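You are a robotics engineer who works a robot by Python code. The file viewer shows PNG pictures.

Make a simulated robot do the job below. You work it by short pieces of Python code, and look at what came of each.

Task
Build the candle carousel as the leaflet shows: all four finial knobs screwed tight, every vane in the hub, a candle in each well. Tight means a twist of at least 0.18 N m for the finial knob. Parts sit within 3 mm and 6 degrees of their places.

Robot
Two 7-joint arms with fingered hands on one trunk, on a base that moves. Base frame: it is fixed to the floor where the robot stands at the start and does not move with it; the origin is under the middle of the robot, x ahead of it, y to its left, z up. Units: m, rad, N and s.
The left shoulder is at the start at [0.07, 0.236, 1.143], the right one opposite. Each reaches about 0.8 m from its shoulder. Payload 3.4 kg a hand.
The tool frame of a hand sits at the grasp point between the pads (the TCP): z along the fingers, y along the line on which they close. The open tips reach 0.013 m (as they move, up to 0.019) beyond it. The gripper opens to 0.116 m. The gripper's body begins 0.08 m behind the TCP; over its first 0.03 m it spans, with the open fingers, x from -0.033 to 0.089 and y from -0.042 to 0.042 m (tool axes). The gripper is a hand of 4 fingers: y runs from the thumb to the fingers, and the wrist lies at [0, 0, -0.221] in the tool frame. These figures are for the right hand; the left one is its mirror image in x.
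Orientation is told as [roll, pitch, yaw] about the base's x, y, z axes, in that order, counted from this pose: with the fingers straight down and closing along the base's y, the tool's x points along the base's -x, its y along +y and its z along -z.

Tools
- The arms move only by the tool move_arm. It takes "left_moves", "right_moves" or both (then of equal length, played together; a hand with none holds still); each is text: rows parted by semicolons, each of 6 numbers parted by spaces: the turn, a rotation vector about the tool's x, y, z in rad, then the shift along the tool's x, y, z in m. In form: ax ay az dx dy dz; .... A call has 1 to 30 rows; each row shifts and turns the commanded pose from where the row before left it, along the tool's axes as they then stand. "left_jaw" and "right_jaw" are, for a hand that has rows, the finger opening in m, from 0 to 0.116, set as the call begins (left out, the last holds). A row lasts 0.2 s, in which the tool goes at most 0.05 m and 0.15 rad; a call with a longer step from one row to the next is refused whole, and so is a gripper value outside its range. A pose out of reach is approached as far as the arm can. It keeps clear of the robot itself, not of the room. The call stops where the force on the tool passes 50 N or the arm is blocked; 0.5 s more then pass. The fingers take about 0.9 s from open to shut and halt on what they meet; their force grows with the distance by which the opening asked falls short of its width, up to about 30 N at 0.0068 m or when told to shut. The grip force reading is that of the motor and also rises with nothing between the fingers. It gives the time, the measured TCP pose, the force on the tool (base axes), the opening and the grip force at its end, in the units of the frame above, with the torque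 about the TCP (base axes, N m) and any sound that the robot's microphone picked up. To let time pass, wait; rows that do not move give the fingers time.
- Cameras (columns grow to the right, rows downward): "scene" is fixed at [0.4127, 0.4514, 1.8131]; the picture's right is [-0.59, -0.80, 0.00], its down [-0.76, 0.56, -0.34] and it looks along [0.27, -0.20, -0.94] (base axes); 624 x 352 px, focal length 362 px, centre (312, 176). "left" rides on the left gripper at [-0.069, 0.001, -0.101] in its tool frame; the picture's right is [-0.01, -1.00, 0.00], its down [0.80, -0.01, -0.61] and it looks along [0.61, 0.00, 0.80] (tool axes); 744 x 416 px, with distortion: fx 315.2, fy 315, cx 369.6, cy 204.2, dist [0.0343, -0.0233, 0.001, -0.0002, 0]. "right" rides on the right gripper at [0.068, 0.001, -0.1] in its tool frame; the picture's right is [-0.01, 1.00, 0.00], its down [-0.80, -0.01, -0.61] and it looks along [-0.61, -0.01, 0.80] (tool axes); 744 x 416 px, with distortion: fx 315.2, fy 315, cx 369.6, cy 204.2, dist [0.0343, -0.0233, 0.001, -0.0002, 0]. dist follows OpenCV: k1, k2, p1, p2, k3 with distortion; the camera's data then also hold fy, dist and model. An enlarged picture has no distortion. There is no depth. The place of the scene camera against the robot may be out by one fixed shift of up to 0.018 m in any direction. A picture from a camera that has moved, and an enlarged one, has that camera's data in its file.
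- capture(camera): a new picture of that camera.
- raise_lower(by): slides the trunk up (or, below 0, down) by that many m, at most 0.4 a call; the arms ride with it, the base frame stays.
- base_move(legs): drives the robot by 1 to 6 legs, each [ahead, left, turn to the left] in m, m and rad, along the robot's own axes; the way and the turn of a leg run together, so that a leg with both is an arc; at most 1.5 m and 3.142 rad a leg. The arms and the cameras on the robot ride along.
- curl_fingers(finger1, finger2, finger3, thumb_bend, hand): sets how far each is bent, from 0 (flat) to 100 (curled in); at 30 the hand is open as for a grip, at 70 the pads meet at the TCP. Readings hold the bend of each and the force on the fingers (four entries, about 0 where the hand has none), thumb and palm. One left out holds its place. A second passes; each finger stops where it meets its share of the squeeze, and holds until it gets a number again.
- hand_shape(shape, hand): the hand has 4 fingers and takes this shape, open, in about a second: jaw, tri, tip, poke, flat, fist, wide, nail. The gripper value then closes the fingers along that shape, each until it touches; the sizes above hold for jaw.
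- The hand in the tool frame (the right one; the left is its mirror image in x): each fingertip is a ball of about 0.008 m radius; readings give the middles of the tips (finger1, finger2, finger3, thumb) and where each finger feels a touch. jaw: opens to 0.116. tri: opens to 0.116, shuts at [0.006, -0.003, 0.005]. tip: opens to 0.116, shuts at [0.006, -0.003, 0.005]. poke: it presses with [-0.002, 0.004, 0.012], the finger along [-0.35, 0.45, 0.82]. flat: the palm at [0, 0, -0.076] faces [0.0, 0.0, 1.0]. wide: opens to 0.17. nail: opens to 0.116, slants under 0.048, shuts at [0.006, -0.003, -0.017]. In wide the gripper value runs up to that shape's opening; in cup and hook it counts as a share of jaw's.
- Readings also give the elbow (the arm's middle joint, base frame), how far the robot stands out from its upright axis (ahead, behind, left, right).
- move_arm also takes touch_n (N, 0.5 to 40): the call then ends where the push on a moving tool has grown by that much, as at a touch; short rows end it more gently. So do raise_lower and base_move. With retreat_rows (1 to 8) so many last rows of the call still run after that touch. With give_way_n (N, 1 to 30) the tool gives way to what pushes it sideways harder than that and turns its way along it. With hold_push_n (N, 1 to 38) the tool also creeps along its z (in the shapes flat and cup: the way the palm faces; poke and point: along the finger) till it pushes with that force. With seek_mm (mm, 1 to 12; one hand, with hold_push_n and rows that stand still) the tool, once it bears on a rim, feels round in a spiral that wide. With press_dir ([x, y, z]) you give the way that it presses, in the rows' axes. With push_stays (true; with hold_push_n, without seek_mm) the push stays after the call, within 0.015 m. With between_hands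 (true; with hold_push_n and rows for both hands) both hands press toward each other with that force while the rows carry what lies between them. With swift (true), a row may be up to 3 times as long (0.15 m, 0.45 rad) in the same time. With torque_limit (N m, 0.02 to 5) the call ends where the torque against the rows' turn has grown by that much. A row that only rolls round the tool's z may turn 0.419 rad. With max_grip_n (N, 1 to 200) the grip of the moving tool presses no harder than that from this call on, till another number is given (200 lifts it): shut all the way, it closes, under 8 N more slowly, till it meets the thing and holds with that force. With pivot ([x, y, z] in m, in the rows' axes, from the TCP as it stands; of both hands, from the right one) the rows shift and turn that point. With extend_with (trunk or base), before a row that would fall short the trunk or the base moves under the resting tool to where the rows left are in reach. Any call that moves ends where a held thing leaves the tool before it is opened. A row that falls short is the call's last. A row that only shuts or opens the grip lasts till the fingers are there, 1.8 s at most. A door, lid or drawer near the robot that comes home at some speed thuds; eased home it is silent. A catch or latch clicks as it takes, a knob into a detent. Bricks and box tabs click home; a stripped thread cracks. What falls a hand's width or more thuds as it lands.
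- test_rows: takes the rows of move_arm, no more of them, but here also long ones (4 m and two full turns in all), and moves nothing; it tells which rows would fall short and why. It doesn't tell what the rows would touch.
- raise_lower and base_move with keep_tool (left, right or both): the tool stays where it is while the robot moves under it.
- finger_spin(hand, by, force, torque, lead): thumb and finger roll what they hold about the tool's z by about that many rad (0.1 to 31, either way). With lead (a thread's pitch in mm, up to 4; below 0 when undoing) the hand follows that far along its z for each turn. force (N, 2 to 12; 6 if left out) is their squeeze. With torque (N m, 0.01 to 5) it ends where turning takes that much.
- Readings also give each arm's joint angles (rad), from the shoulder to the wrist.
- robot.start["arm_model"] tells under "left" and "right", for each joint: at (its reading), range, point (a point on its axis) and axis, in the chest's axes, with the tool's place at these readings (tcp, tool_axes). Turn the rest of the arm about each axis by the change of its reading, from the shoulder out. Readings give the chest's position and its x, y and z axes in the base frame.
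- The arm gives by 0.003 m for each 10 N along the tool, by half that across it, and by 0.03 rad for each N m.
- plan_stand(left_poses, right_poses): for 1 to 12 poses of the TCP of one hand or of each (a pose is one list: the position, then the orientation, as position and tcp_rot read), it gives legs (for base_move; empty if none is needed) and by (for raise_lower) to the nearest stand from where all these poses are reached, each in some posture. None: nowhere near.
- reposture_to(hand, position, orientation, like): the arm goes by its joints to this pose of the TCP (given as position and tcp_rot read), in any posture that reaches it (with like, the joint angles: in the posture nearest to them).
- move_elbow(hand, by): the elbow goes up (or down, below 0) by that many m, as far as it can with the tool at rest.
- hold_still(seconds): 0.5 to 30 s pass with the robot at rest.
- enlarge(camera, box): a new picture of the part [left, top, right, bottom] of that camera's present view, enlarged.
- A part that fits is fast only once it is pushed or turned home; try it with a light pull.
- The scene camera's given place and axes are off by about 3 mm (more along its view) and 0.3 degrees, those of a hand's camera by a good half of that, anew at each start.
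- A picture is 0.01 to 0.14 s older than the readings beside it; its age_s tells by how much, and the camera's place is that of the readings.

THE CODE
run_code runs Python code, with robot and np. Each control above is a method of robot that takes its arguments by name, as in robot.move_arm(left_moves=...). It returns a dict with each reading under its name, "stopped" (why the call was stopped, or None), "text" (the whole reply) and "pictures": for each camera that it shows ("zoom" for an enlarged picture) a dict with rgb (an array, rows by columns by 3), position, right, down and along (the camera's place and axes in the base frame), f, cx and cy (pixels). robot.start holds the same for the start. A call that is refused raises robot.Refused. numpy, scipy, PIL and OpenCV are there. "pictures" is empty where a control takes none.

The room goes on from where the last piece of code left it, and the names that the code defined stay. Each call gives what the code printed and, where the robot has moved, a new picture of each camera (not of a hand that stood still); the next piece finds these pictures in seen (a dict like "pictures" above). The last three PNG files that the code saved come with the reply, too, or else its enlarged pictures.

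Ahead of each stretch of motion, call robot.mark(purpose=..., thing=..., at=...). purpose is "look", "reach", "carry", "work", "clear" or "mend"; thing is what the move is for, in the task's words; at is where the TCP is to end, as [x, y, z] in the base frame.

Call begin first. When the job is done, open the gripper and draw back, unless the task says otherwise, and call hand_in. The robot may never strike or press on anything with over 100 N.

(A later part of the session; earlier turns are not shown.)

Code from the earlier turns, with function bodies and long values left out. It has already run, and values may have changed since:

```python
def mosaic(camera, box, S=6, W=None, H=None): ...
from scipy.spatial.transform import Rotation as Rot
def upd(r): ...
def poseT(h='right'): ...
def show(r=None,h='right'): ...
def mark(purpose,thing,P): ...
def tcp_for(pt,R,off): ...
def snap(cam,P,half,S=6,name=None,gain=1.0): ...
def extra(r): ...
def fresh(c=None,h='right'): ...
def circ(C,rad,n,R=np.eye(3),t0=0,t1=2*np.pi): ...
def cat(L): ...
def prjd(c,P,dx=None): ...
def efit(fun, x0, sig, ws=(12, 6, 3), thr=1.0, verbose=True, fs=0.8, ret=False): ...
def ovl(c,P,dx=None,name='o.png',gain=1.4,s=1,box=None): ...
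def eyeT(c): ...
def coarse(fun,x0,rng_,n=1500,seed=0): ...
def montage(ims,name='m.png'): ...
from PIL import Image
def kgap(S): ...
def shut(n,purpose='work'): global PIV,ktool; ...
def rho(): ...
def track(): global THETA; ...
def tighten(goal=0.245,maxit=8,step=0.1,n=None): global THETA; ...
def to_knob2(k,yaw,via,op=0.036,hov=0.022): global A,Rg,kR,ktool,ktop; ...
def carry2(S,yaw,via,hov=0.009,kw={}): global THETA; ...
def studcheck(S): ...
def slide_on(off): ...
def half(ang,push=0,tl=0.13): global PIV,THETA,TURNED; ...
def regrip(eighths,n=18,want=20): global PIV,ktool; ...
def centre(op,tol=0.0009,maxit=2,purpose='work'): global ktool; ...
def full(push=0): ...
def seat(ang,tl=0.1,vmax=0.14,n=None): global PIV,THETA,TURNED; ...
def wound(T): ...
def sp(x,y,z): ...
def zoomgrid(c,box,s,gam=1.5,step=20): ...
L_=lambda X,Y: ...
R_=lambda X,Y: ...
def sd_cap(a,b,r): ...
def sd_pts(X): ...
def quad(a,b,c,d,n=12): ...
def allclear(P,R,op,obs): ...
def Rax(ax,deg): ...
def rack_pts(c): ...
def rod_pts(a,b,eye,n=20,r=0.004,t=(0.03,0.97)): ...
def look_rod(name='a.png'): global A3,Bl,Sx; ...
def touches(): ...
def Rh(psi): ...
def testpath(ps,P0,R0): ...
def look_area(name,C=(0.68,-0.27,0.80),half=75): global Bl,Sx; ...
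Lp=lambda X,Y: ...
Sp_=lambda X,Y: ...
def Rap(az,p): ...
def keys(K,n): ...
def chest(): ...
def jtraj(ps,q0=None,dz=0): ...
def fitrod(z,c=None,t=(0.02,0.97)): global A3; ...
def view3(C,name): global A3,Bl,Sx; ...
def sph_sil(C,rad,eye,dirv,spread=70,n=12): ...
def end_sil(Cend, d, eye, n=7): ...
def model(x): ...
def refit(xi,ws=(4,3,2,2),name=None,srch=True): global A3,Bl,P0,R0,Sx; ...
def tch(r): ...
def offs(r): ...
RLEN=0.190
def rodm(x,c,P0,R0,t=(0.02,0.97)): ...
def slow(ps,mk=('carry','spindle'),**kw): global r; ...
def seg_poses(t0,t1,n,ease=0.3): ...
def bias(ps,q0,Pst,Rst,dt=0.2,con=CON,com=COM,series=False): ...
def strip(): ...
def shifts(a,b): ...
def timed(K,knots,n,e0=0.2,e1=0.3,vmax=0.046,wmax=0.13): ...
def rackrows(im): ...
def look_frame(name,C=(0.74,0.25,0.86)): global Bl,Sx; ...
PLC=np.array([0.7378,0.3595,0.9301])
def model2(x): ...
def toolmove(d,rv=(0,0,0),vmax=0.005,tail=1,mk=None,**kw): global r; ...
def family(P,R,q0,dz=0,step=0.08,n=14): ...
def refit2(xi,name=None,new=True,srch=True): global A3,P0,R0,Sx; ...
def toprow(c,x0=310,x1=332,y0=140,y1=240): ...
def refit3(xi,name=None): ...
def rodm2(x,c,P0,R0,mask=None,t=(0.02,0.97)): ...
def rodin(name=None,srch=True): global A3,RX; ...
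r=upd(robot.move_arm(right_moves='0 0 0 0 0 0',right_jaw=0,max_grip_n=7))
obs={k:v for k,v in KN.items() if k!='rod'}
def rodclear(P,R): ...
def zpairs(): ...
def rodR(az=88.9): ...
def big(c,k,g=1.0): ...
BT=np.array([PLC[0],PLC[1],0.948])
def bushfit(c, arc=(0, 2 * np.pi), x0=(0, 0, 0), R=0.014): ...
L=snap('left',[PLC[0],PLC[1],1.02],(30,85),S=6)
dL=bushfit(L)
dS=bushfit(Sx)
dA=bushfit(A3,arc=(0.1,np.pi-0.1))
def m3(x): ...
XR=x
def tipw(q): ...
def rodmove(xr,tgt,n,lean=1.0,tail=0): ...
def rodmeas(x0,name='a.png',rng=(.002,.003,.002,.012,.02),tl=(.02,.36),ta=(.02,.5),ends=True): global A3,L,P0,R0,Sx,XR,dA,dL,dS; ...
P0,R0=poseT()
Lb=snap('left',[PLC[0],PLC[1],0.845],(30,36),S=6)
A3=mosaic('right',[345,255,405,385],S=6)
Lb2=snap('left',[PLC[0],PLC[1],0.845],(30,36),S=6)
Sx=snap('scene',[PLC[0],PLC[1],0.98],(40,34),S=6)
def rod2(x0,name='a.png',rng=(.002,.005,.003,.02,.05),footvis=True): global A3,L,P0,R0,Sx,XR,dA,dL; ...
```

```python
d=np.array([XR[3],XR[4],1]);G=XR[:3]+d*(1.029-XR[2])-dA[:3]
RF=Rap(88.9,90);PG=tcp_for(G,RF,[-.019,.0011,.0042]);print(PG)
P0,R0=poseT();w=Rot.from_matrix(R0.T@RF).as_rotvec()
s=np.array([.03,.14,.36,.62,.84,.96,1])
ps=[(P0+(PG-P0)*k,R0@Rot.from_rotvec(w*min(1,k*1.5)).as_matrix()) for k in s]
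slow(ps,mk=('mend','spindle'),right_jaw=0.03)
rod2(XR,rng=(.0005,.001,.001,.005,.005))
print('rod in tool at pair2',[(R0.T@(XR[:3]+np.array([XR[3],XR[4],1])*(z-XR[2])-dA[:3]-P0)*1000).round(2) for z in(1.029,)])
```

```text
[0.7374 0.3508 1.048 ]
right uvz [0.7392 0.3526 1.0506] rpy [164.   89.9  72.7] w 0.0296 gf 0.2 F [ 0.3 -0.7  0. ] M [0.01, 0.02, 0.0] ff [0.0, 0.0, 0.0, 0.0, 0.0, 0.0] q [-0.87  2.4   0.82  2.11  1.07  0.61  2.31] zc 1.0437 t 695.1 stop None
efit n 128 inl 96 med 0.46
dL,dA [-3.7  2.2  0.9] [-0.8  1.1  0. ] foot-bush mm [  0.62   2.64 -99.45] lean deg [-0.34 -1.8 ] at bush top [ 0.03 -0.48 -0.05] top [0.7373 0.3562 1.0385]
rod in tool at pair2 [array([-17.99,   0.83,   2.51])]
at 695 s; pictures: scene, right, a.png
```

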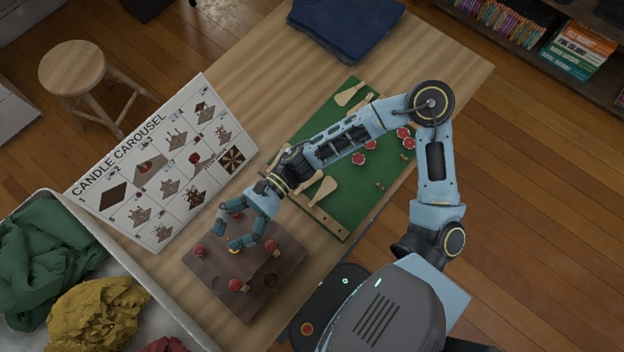

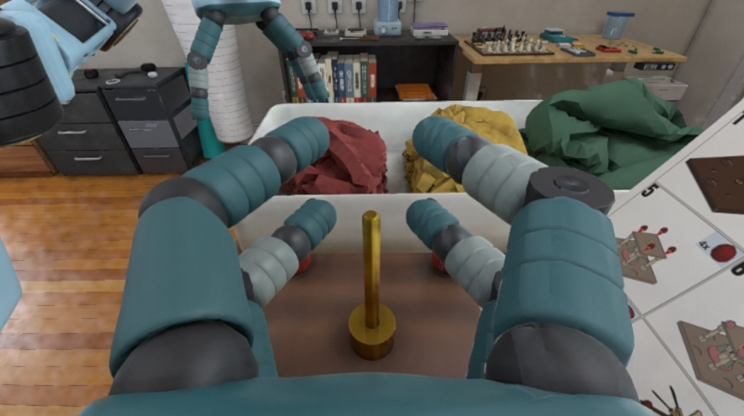

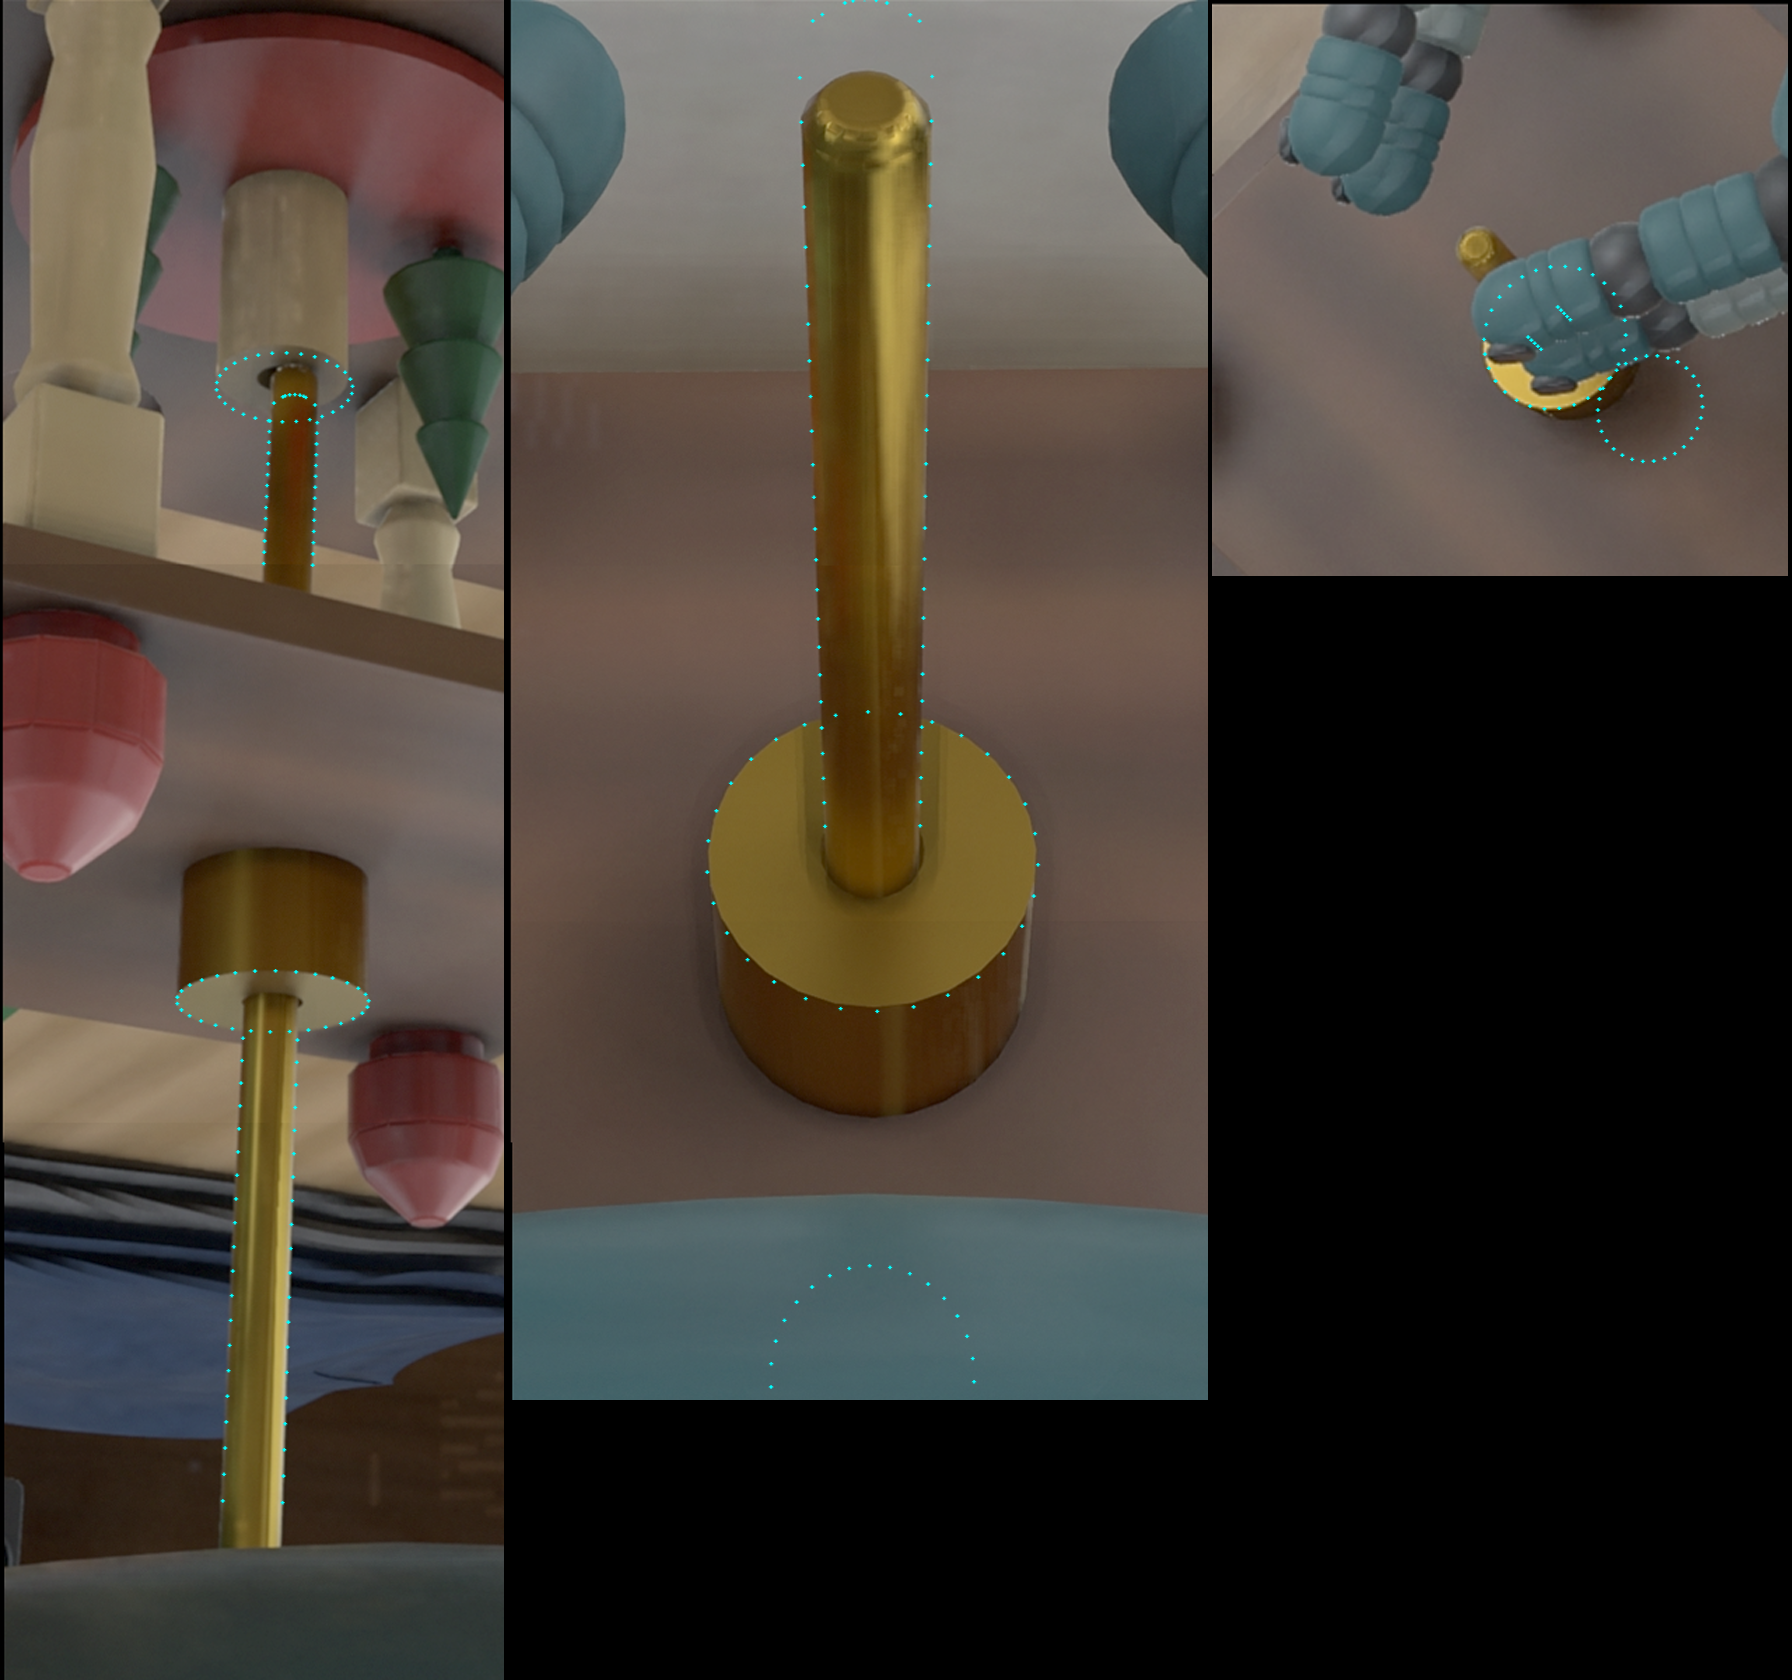

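```python
rod2(XR+[0,0,-.006,0,0],rng=(.001,.0015,.002,.005,.012))
print('rod in tool',[(R0.T@(XR[:3]+np.array([XR[3],XR[4],1])*(z-XR[2])-dA[:3]-P0)*1000).round(2) for z in(1.022,)],P0)
Lb=snap('left',[PLC[0],PLC[1],0.845],(14,14),S=6);Image.fromarray(big(Lb,5,2.0)).save('b.png')
```

```text
efit n 142 inl 111 med 0.4
dL,dA [-3.7  2.3  0.9] [-0.8  1.1  0. ] foot-bush mm [   0.75    2.28 -105.14] lean deg [-0.37 -1.61] at bush top [ 0.07 -0.67 -0.04] top [0.7373 0.3564 1.0328]
rod in tool [array([-24.99,   0.82,   2.79])] [0.7372 0.3529 1.047 ]
at 695 s; pictures: a.png, b.png
```

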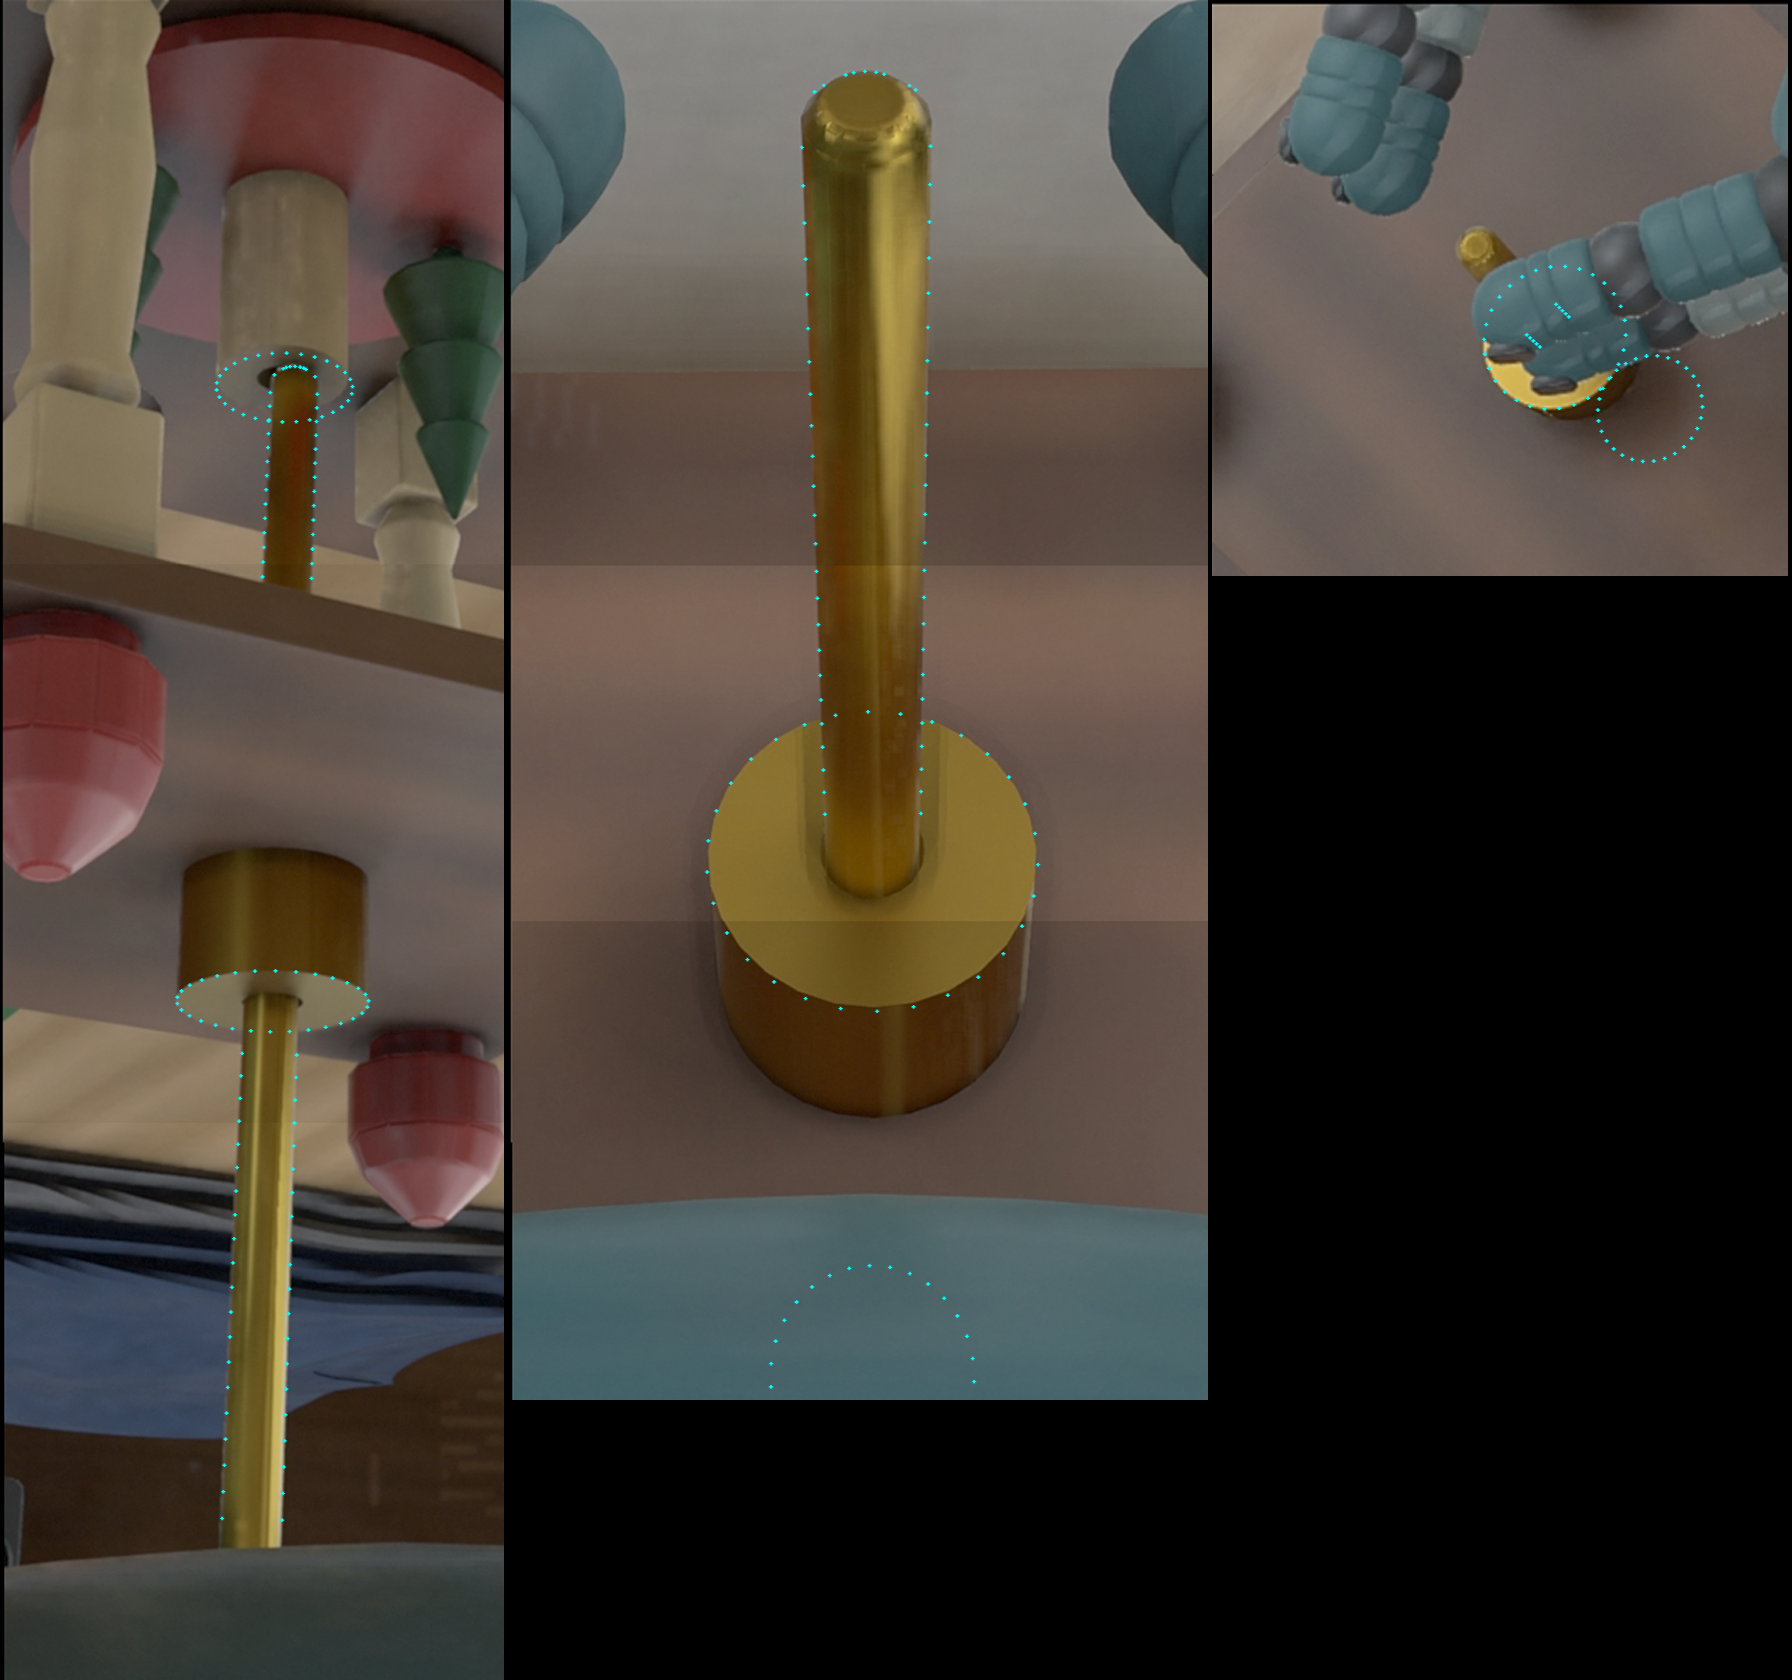

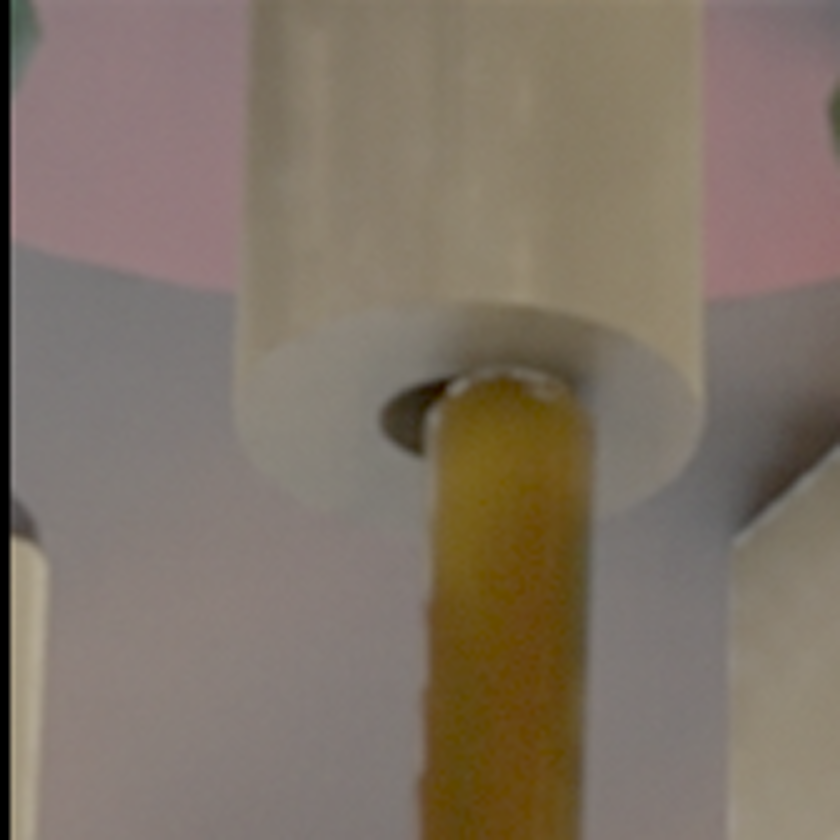

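```python
P0,R0=poseT()
ps=[(P0+np.array([0,-.0011,-.0065])*k,R0) for k in(.35,.8,1)]
slow(ps,mk=('mend','spindle'),right_jaw=0.018)
mark('mend','spindle',ps[-1][0]);r=upd(robot.move_arm(right_moves='0 0 0 0 0 0',right_jaw=0,max_grip_n=6));show();extra(r)
Lb=snap('left',[PLC[0],PLC[1],0.845],(14,14),S=6);Image.fromarray(big(Lb,5,2.0)).save('b.png')
```

```text
right uvz [0.7383 0.351  1.043 ] rpy [-171.9   89.9   96.6] w 0.0158 gf 0.1 F [ 0.8 -0.7 -0.6] M [0.02, -0.01, 0.04] ff [0.0, 0.1, 0.0, 0.0, 0.0, 0.0] q [-0.88  2.4   0.82  2.11  1.06  0.62  2.3 ] zc 1.0437 t 696.2 stop None
right uvz [0.7383 0.3513 1.043 ] rpy [178.1  90.   86.7] w 0.0001 gf 6.3 F [0.  1.  0.3] M [0.03, 0.01, 0.01] ff [0.0, 6.1, 6.3, 0.0, 0.0, 0.0] q [-0.88  2.4   0.82  2.11  1.06  0.62  2.3 ] zc 1.0437 t 697.5 stop None
  >> right_mean force: [0.05, -0.19, -0.15]
  >> right_touch: [-, [-0.0178, 0.0049, 0.005], [-0.0193, -0.0031, 0.0054], -]
at 697 s; pictures: scene, right, b.png
```

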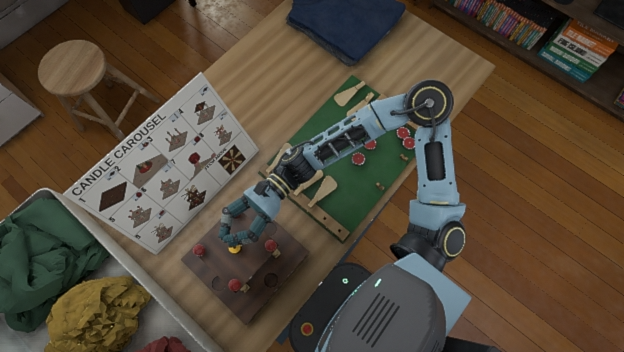

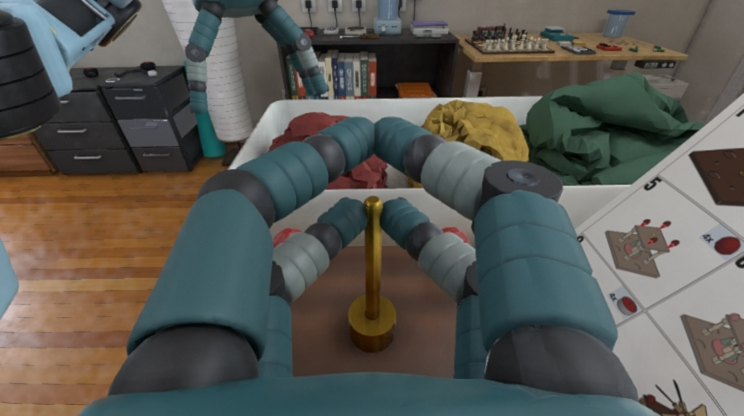

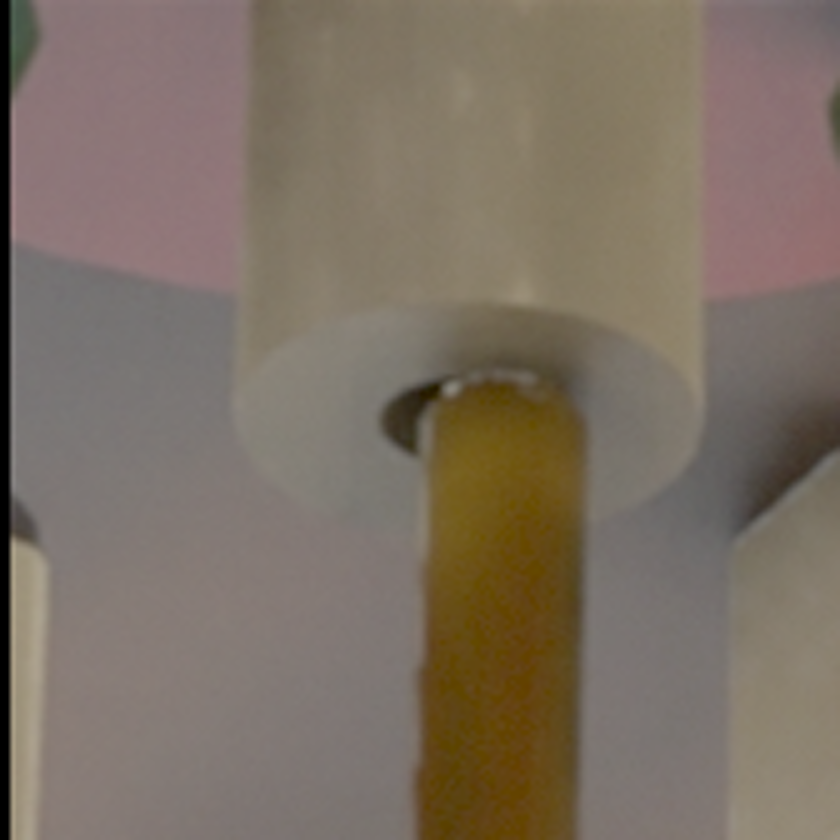

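```python
P0,R0=poseT()
ps=[(P0+np.array([.0006,.0030,-.0003])*k,R0) for k in(.4,.8,1)]
slow(ps,mk=('work','spindle'))
Lb=snap('left',[PLC[0],PLC[1],0.845],(14,14),S=6);Image.fromarray(big(Lb,5,2.0)).save('b.png')
```

```text
right uvz [0.7392 0.3552 1.0425] rpy [-168.7   90.   100. ] w 0.0001 gf 6.2 F [ 0.5  0.1 -0.2] M [0.0, 0.02, 0.0] ff [0.0, 6.5, 6.6, 0.0, 0.0, 0.0] q [-0.89  2.41  0.82  2.11  1.07  0.61  2.29] zc 1.0436 t 698.5 stop None
  >> right_touch: [-, [-0.0194, 0.0049, 0.0049], [-0.0191, -0.0032, 0.0044], -]
at 698 s; pictures: scene, right, b.png
```

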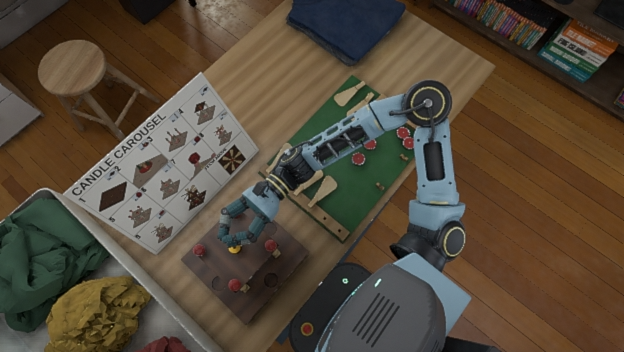

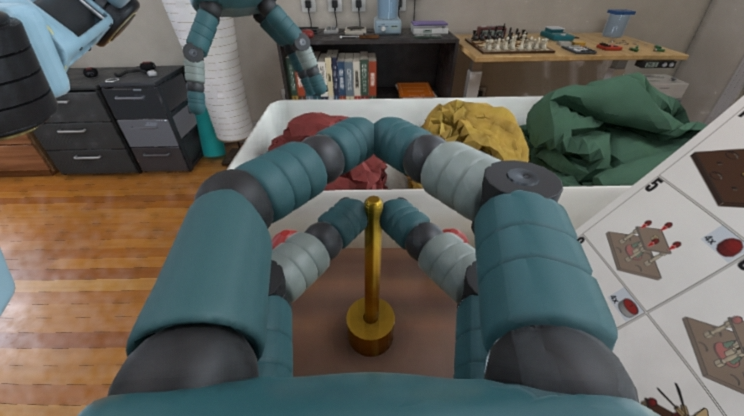

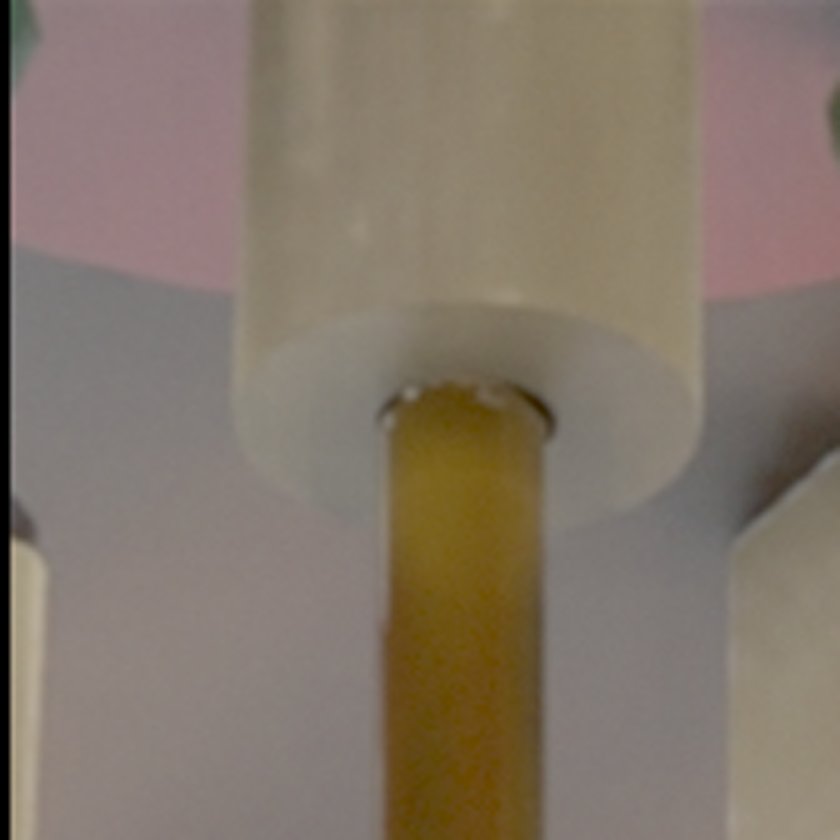

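```python
P0,R0=poseT()
ps=[(P0+np.array([0,0,-z]),R0) for z in np.r_[.002,np.arange(.005,.0361,.0035)]]
slow(ps,mk=('work','spindle'),touch_n=3)
Lb=snap('left',[PLC[0],PLC[1],0.845],(20,24),S=6);Image.fromarray(big(Lb,3,2.0)).save('b.png')
def rodtop():
    global A3,dA
    A3=mosaic('right',[320,130,420,380],S=5);A3['kind']='right';fresh(A3);dA=bushfit(A3,x0=dA[:3]);e=eyeT(A3)+dA[:3];d=np.array([0,0,1.])
    def f(x):
        b=np.array([x[0],x[1],x[2]]);a=BT;return [(A3,dA,*cat([rod_pts(a,b,e,16,0.00395,t=(.1,.7)),end_sil(b,d,e,11)]))]
    x=coarse(f,[BT[0],BT[1],1.02],(.001,0,.02),n=1200);x=efit(f,x,[.001,1e-5,.003],ws=(4,3,2));print('top',x);ovl(A3,f(x)[0][2],dA,'a.png');return x
TOP=rodtop()
```

```text
right uvz [0.7381 0.3531 1.0134] rpy [-160.    89.9  108.8] w 0.0001 gf 6.1 F [ 0.2  0.6 -0.8] M [0.02, -0.02, -0.01] ff [0.0, 5.9, 6.0, 0.1, 0.0, 0.1] q [-0.98  2.42  0.82  2.1   1.08  0.62  2.2 ] zc 1.0436 t 701.2 stop stopped in row 10 (right hand): the force on the tool changed by as much as was asked; the commanded pose now lies on the row's line, as far along as the tool got
  >> right_touch: [-, [-0.018, 0.005, 0.0047], [-0.0188, -0.0031, 0.0054], -]
  >> stopped in row 10 (right hand): the force on the tool changed by as much as was asked; the commanded pose now lies on the row's line, as far along as the tool got
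efit n 36 inl 15 med 1.0
top [0.7392 0.3595 1.0041]
at 701 s; pictures: scene, right, b.png, a.png
```

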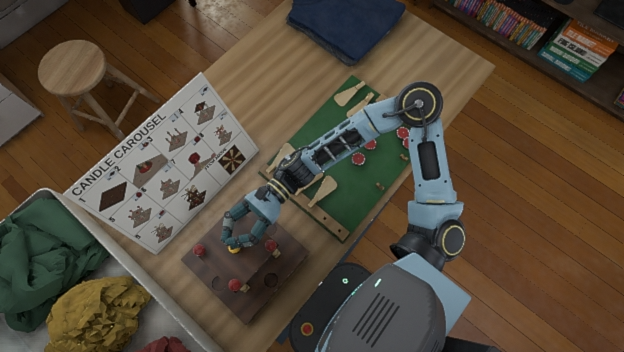

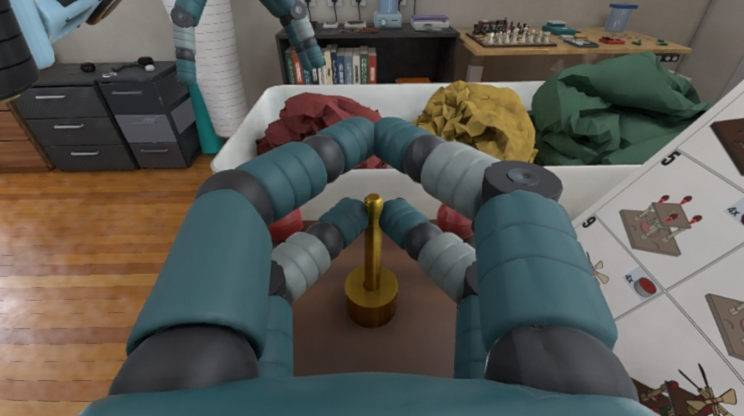

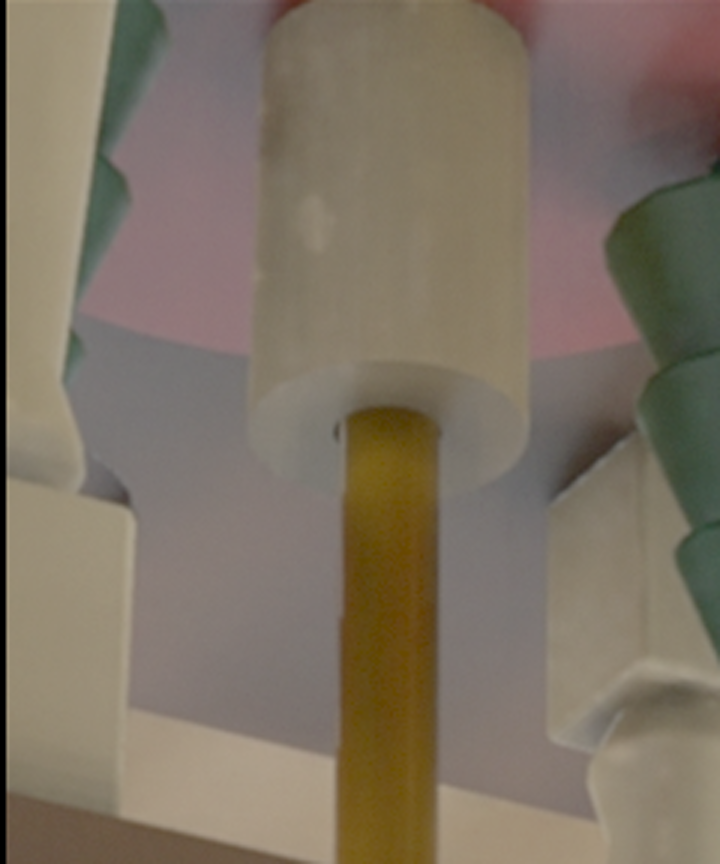

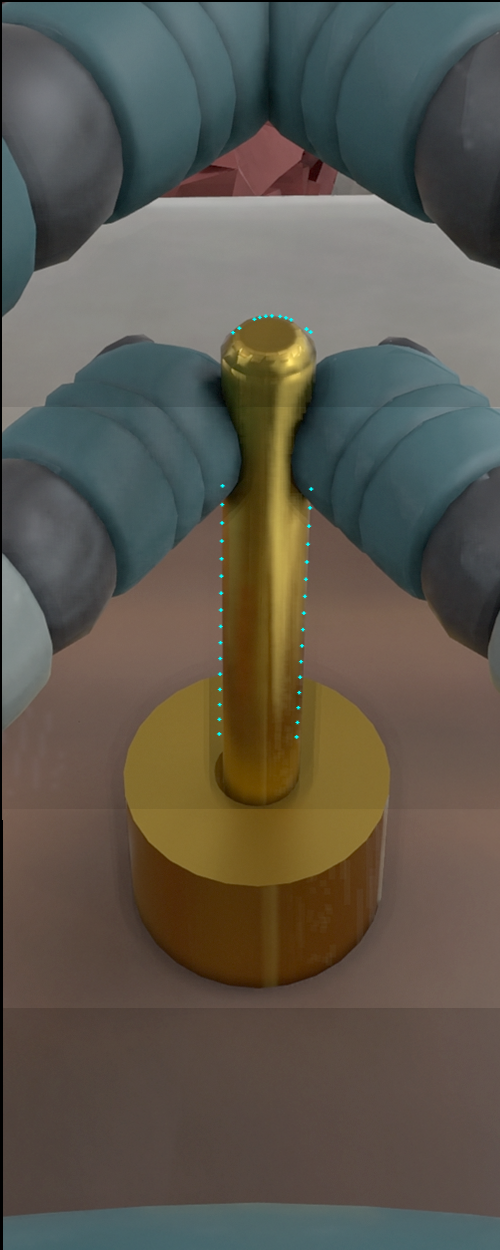

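```python
P0,R0=poseT()
for z in (1.0,.99,.986): print(z,allclear(np.array([P0[0],P0[1],z]),R0,0.003,obs))
```

```text
1.0 {'k0': 58.0, 'k1': 12.1, 'k2': 60.3, 'k3': 13.7, 'bush': 24.6, 'plate': 37.3, 'col0': 47.3, 'col1': 48.1}
0.99 {'k0': 55.8, 'k1': 4.3, 'k2': 58.2, 'k3': 6.7, 'bush': 14.6, 'plate': 27.3, 'col0': 37.7, 'col1': 38.6}
0.986 {'k0': 55.5, 'k1': 1.8, 'k2': 57.9, 'k3': 4.6, 'bush': 10.6, 'plate': 23.3, 'col0': 33.9, 'col1': 34.9}
at 701 s; pictures: none, as the robot has not moved
```

```python
P0,R0=poseT()
ps=[(P0+np.array([0,0,-z]),R0) for z in [.004,.009,.014,.018,.0205,.0225,.024,.0255,.027]]
slow(ps,mk=('work','spindle'),touch_n=11)
TOP=rodtop()
```

```text
right uvz [0.7371 0.3527 0.9907] rpy [170.7  89.6  79.3] w 0.0001 gf 6.2 F [-0.1 -0.5  4.8] M [0.03, 0.01, 0.0] ff [5.3, 4.9, 5.3, 0.1, 0.1, 0.0] q [-1.04  2.42  0.81  2.09  1.08  0.64  2.13] zc 1.0436 t 703.8 stop stopped in row 9 (right hand): the force on the tool changed by as much as was asked; the commanded pose now lies on the row's line, as far along as the tool got
  >> right_touch: [[0.015, 0.0031, 0.0049], [-0.0188, 0.004, 0.0047], [-0.0194, -0.0035, 0.0055], -]
  >> stopped in row 9 (right hand): the force on the tool changed by as much as was asked; the commanded pose now lies on the row's line, as far along as the tool got
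efit n 38 inl 24 med 0.7
top [0.7387 0.3595 1.0088]
at 704 s; pictures: scene, right, a.png
```

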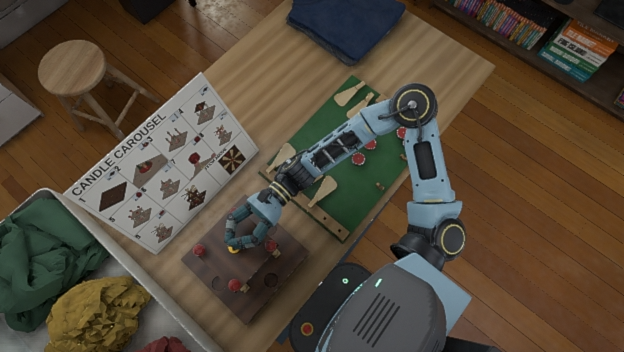

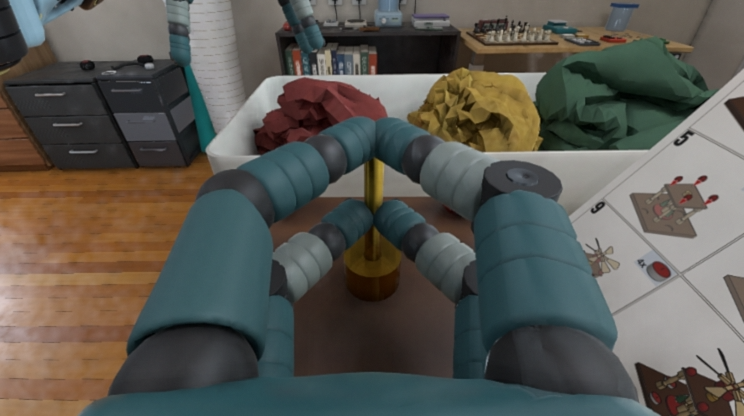

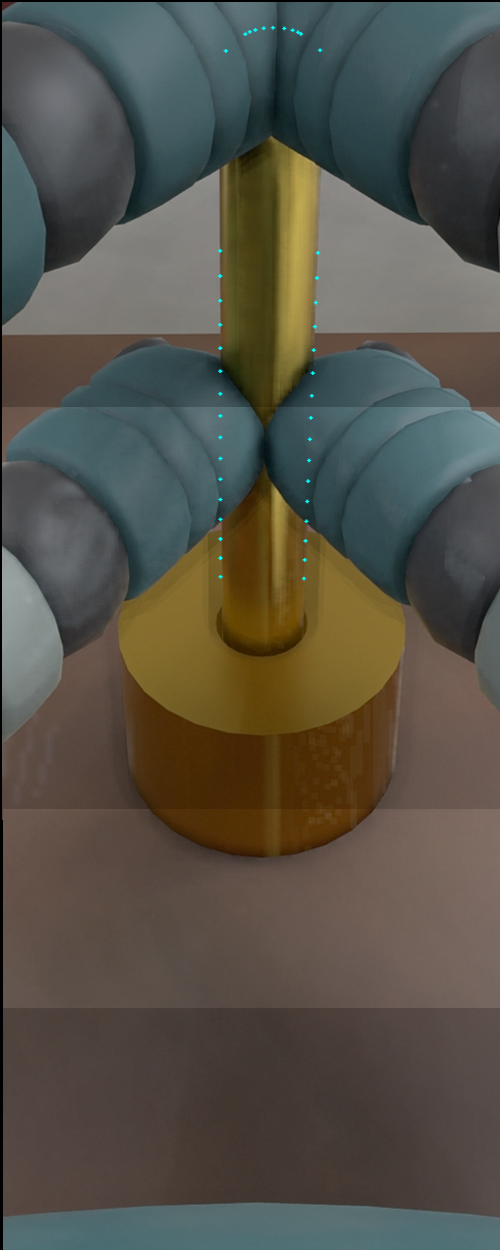

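```python
P0,R0=poseT()
ps=[(P0+np.array([0,-dv,dz]),R0) for dv,dz in [(0,.001),(0,.003),(.003,.009),(.010,.018),(.018,.025),(.022,.028)]]
slow(ps,mk=('clear','spindle'),right_jaw=0.05,max_grip_n=200)
A3=mosaic('right',[300,130,440,380],S=5);A3['kind']='right';fresh(A3)
TOP=rodtop();print(dA)
Sx=snap('scene',[PLC[0],PLC[1],0.9],(80,80),S=6,name='b.png')
```

```text
right uvz [0.7376 0.333  1.0189] rpy [169.9  89.7  78.6] w 0.0494 gf 0.0 F [-0.5  0.3 -0.3] M [0.04, -0.06, -0.01] ff [0.0, 0.0, 0.0, 0.0, 0.1, 0.0] q [-0.91  2.37  0.75  2.12  1.02  0.67  2.26] zc 1.0437 t 706.5 stop None
efit n 43 inl 25 med 0.59
top [0.7377 0.3595 1.0052]
[-0.0011  0.0001  0.      0.      0.      0.    ]
at 706 s; pictures: scene, right, a.png, b.png
```

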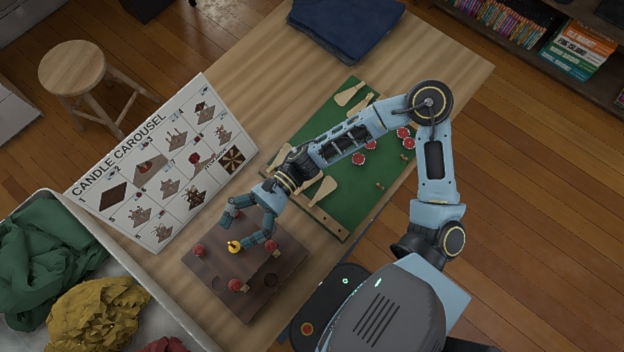

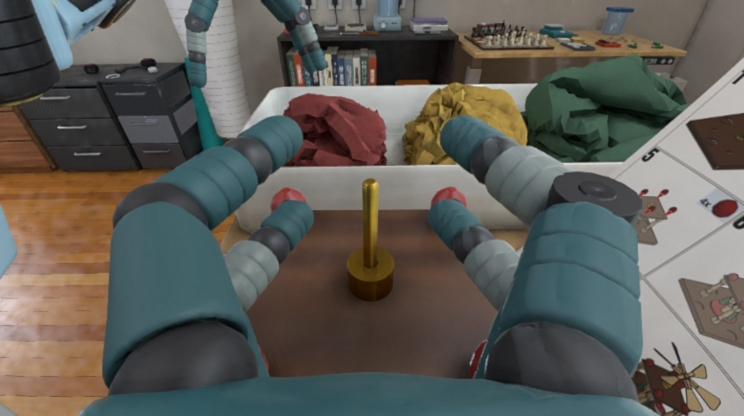

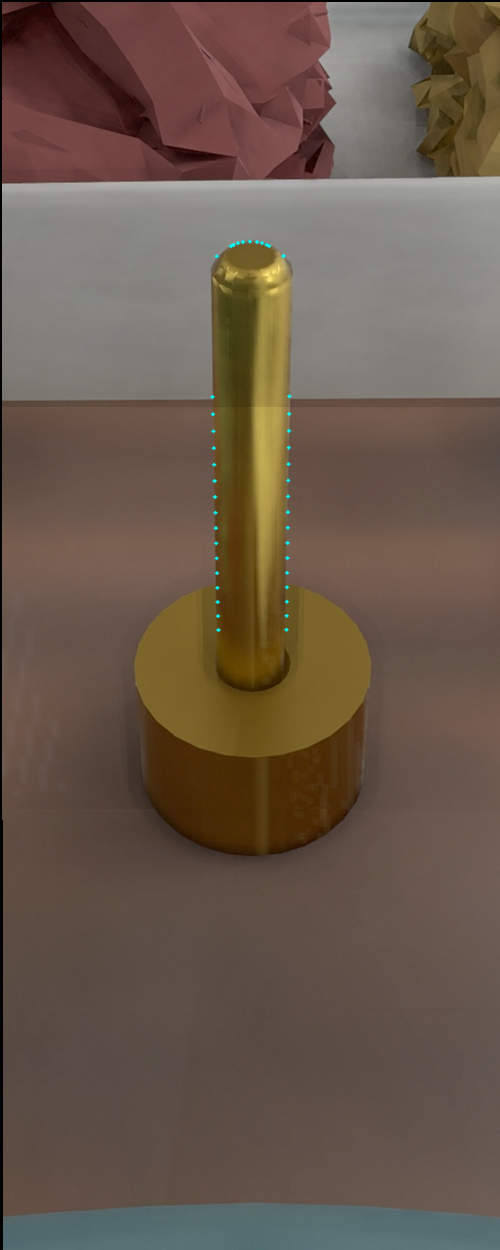

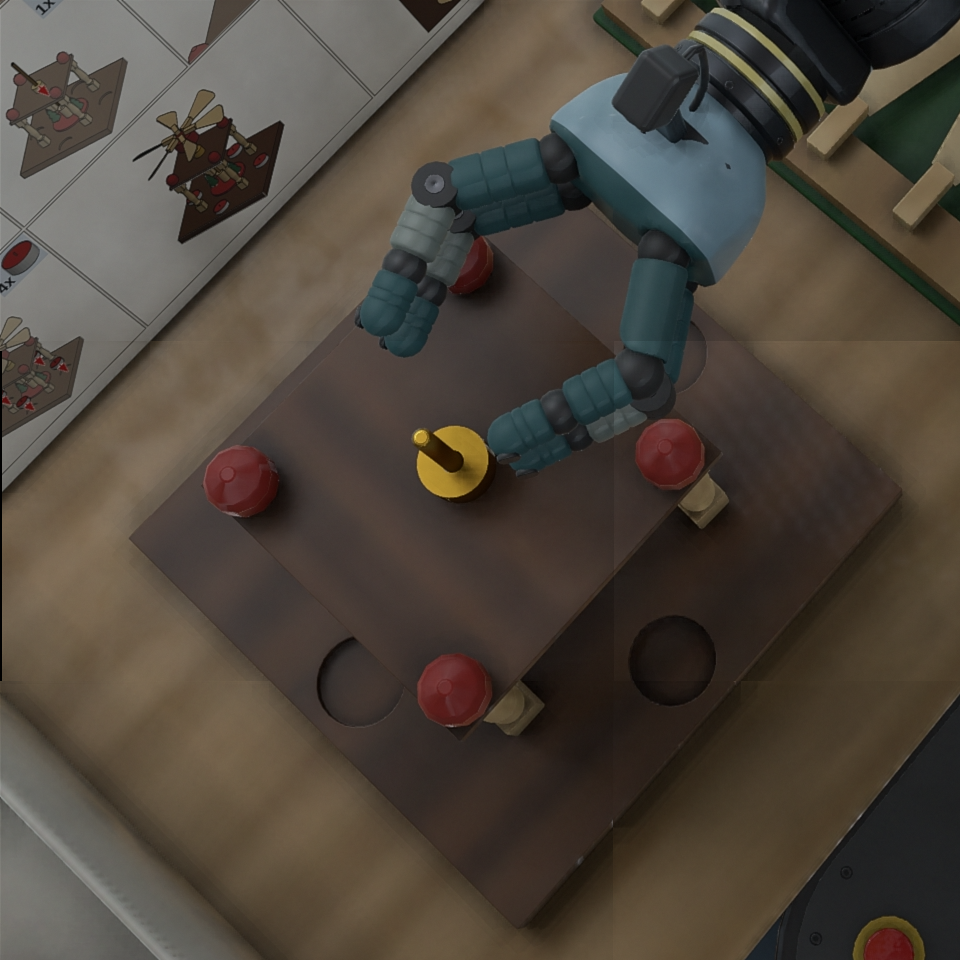

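```python
M=mosaic('scene',[55,65,265,260],S=6);Image.fromarray(big(M,1,1.3)).save('a.png')
M2=mosaic('scene',[255,65,445,250],S=6);Image.fromarray(big(M2,1,1.4)).save('b.png')
import os;print(sorted(os.listdir('.'))[:80])
```

```text
['.link', '.mark', '.new', '.shown', 'a.png', 'a0.png', 'a1.png', 'b.png', 'c.png', 'fing.png', 'fm.png', 'l2.png', 'lb.png', 'lc.png', 'ld.png', 'leaf.png', 'leaf6.png', 'leafrect.png', 'm.png', 'now.json', 'o.png', 'ortho.png', 'orthoT.png', 'pics', 'printed.txt', 'r2.png', 'rb.png', 'rc.png', 'rd.png', 'right4.png', 'rod1.png', 'rod10.png', 'rod11.png', 'rod12.png', 'rod13.png', 'rod14.png', 'rod15.png', 'rod16.png', 'rod17.png', 'rod18.png', 'rod19.png', 'rod2.png', 'rod20.png', 'rod21.png', 'rod22.png', 'rod23.png', 'rod24.png', 'rod25.png', 'rod26.png', 'rod27.png', 'rod28.png', 'rod29.png', 'rod3.png', 'rod30.png', 'rod31.png', 'rod32.png', 'rod4.png', 'rod5.png', 'rod6.png', 'rod7.png', 'rod8.png', 'rod9.png', 'table6.png', 'torso.png']
at 706 s; pictures: a.png, b.png
```

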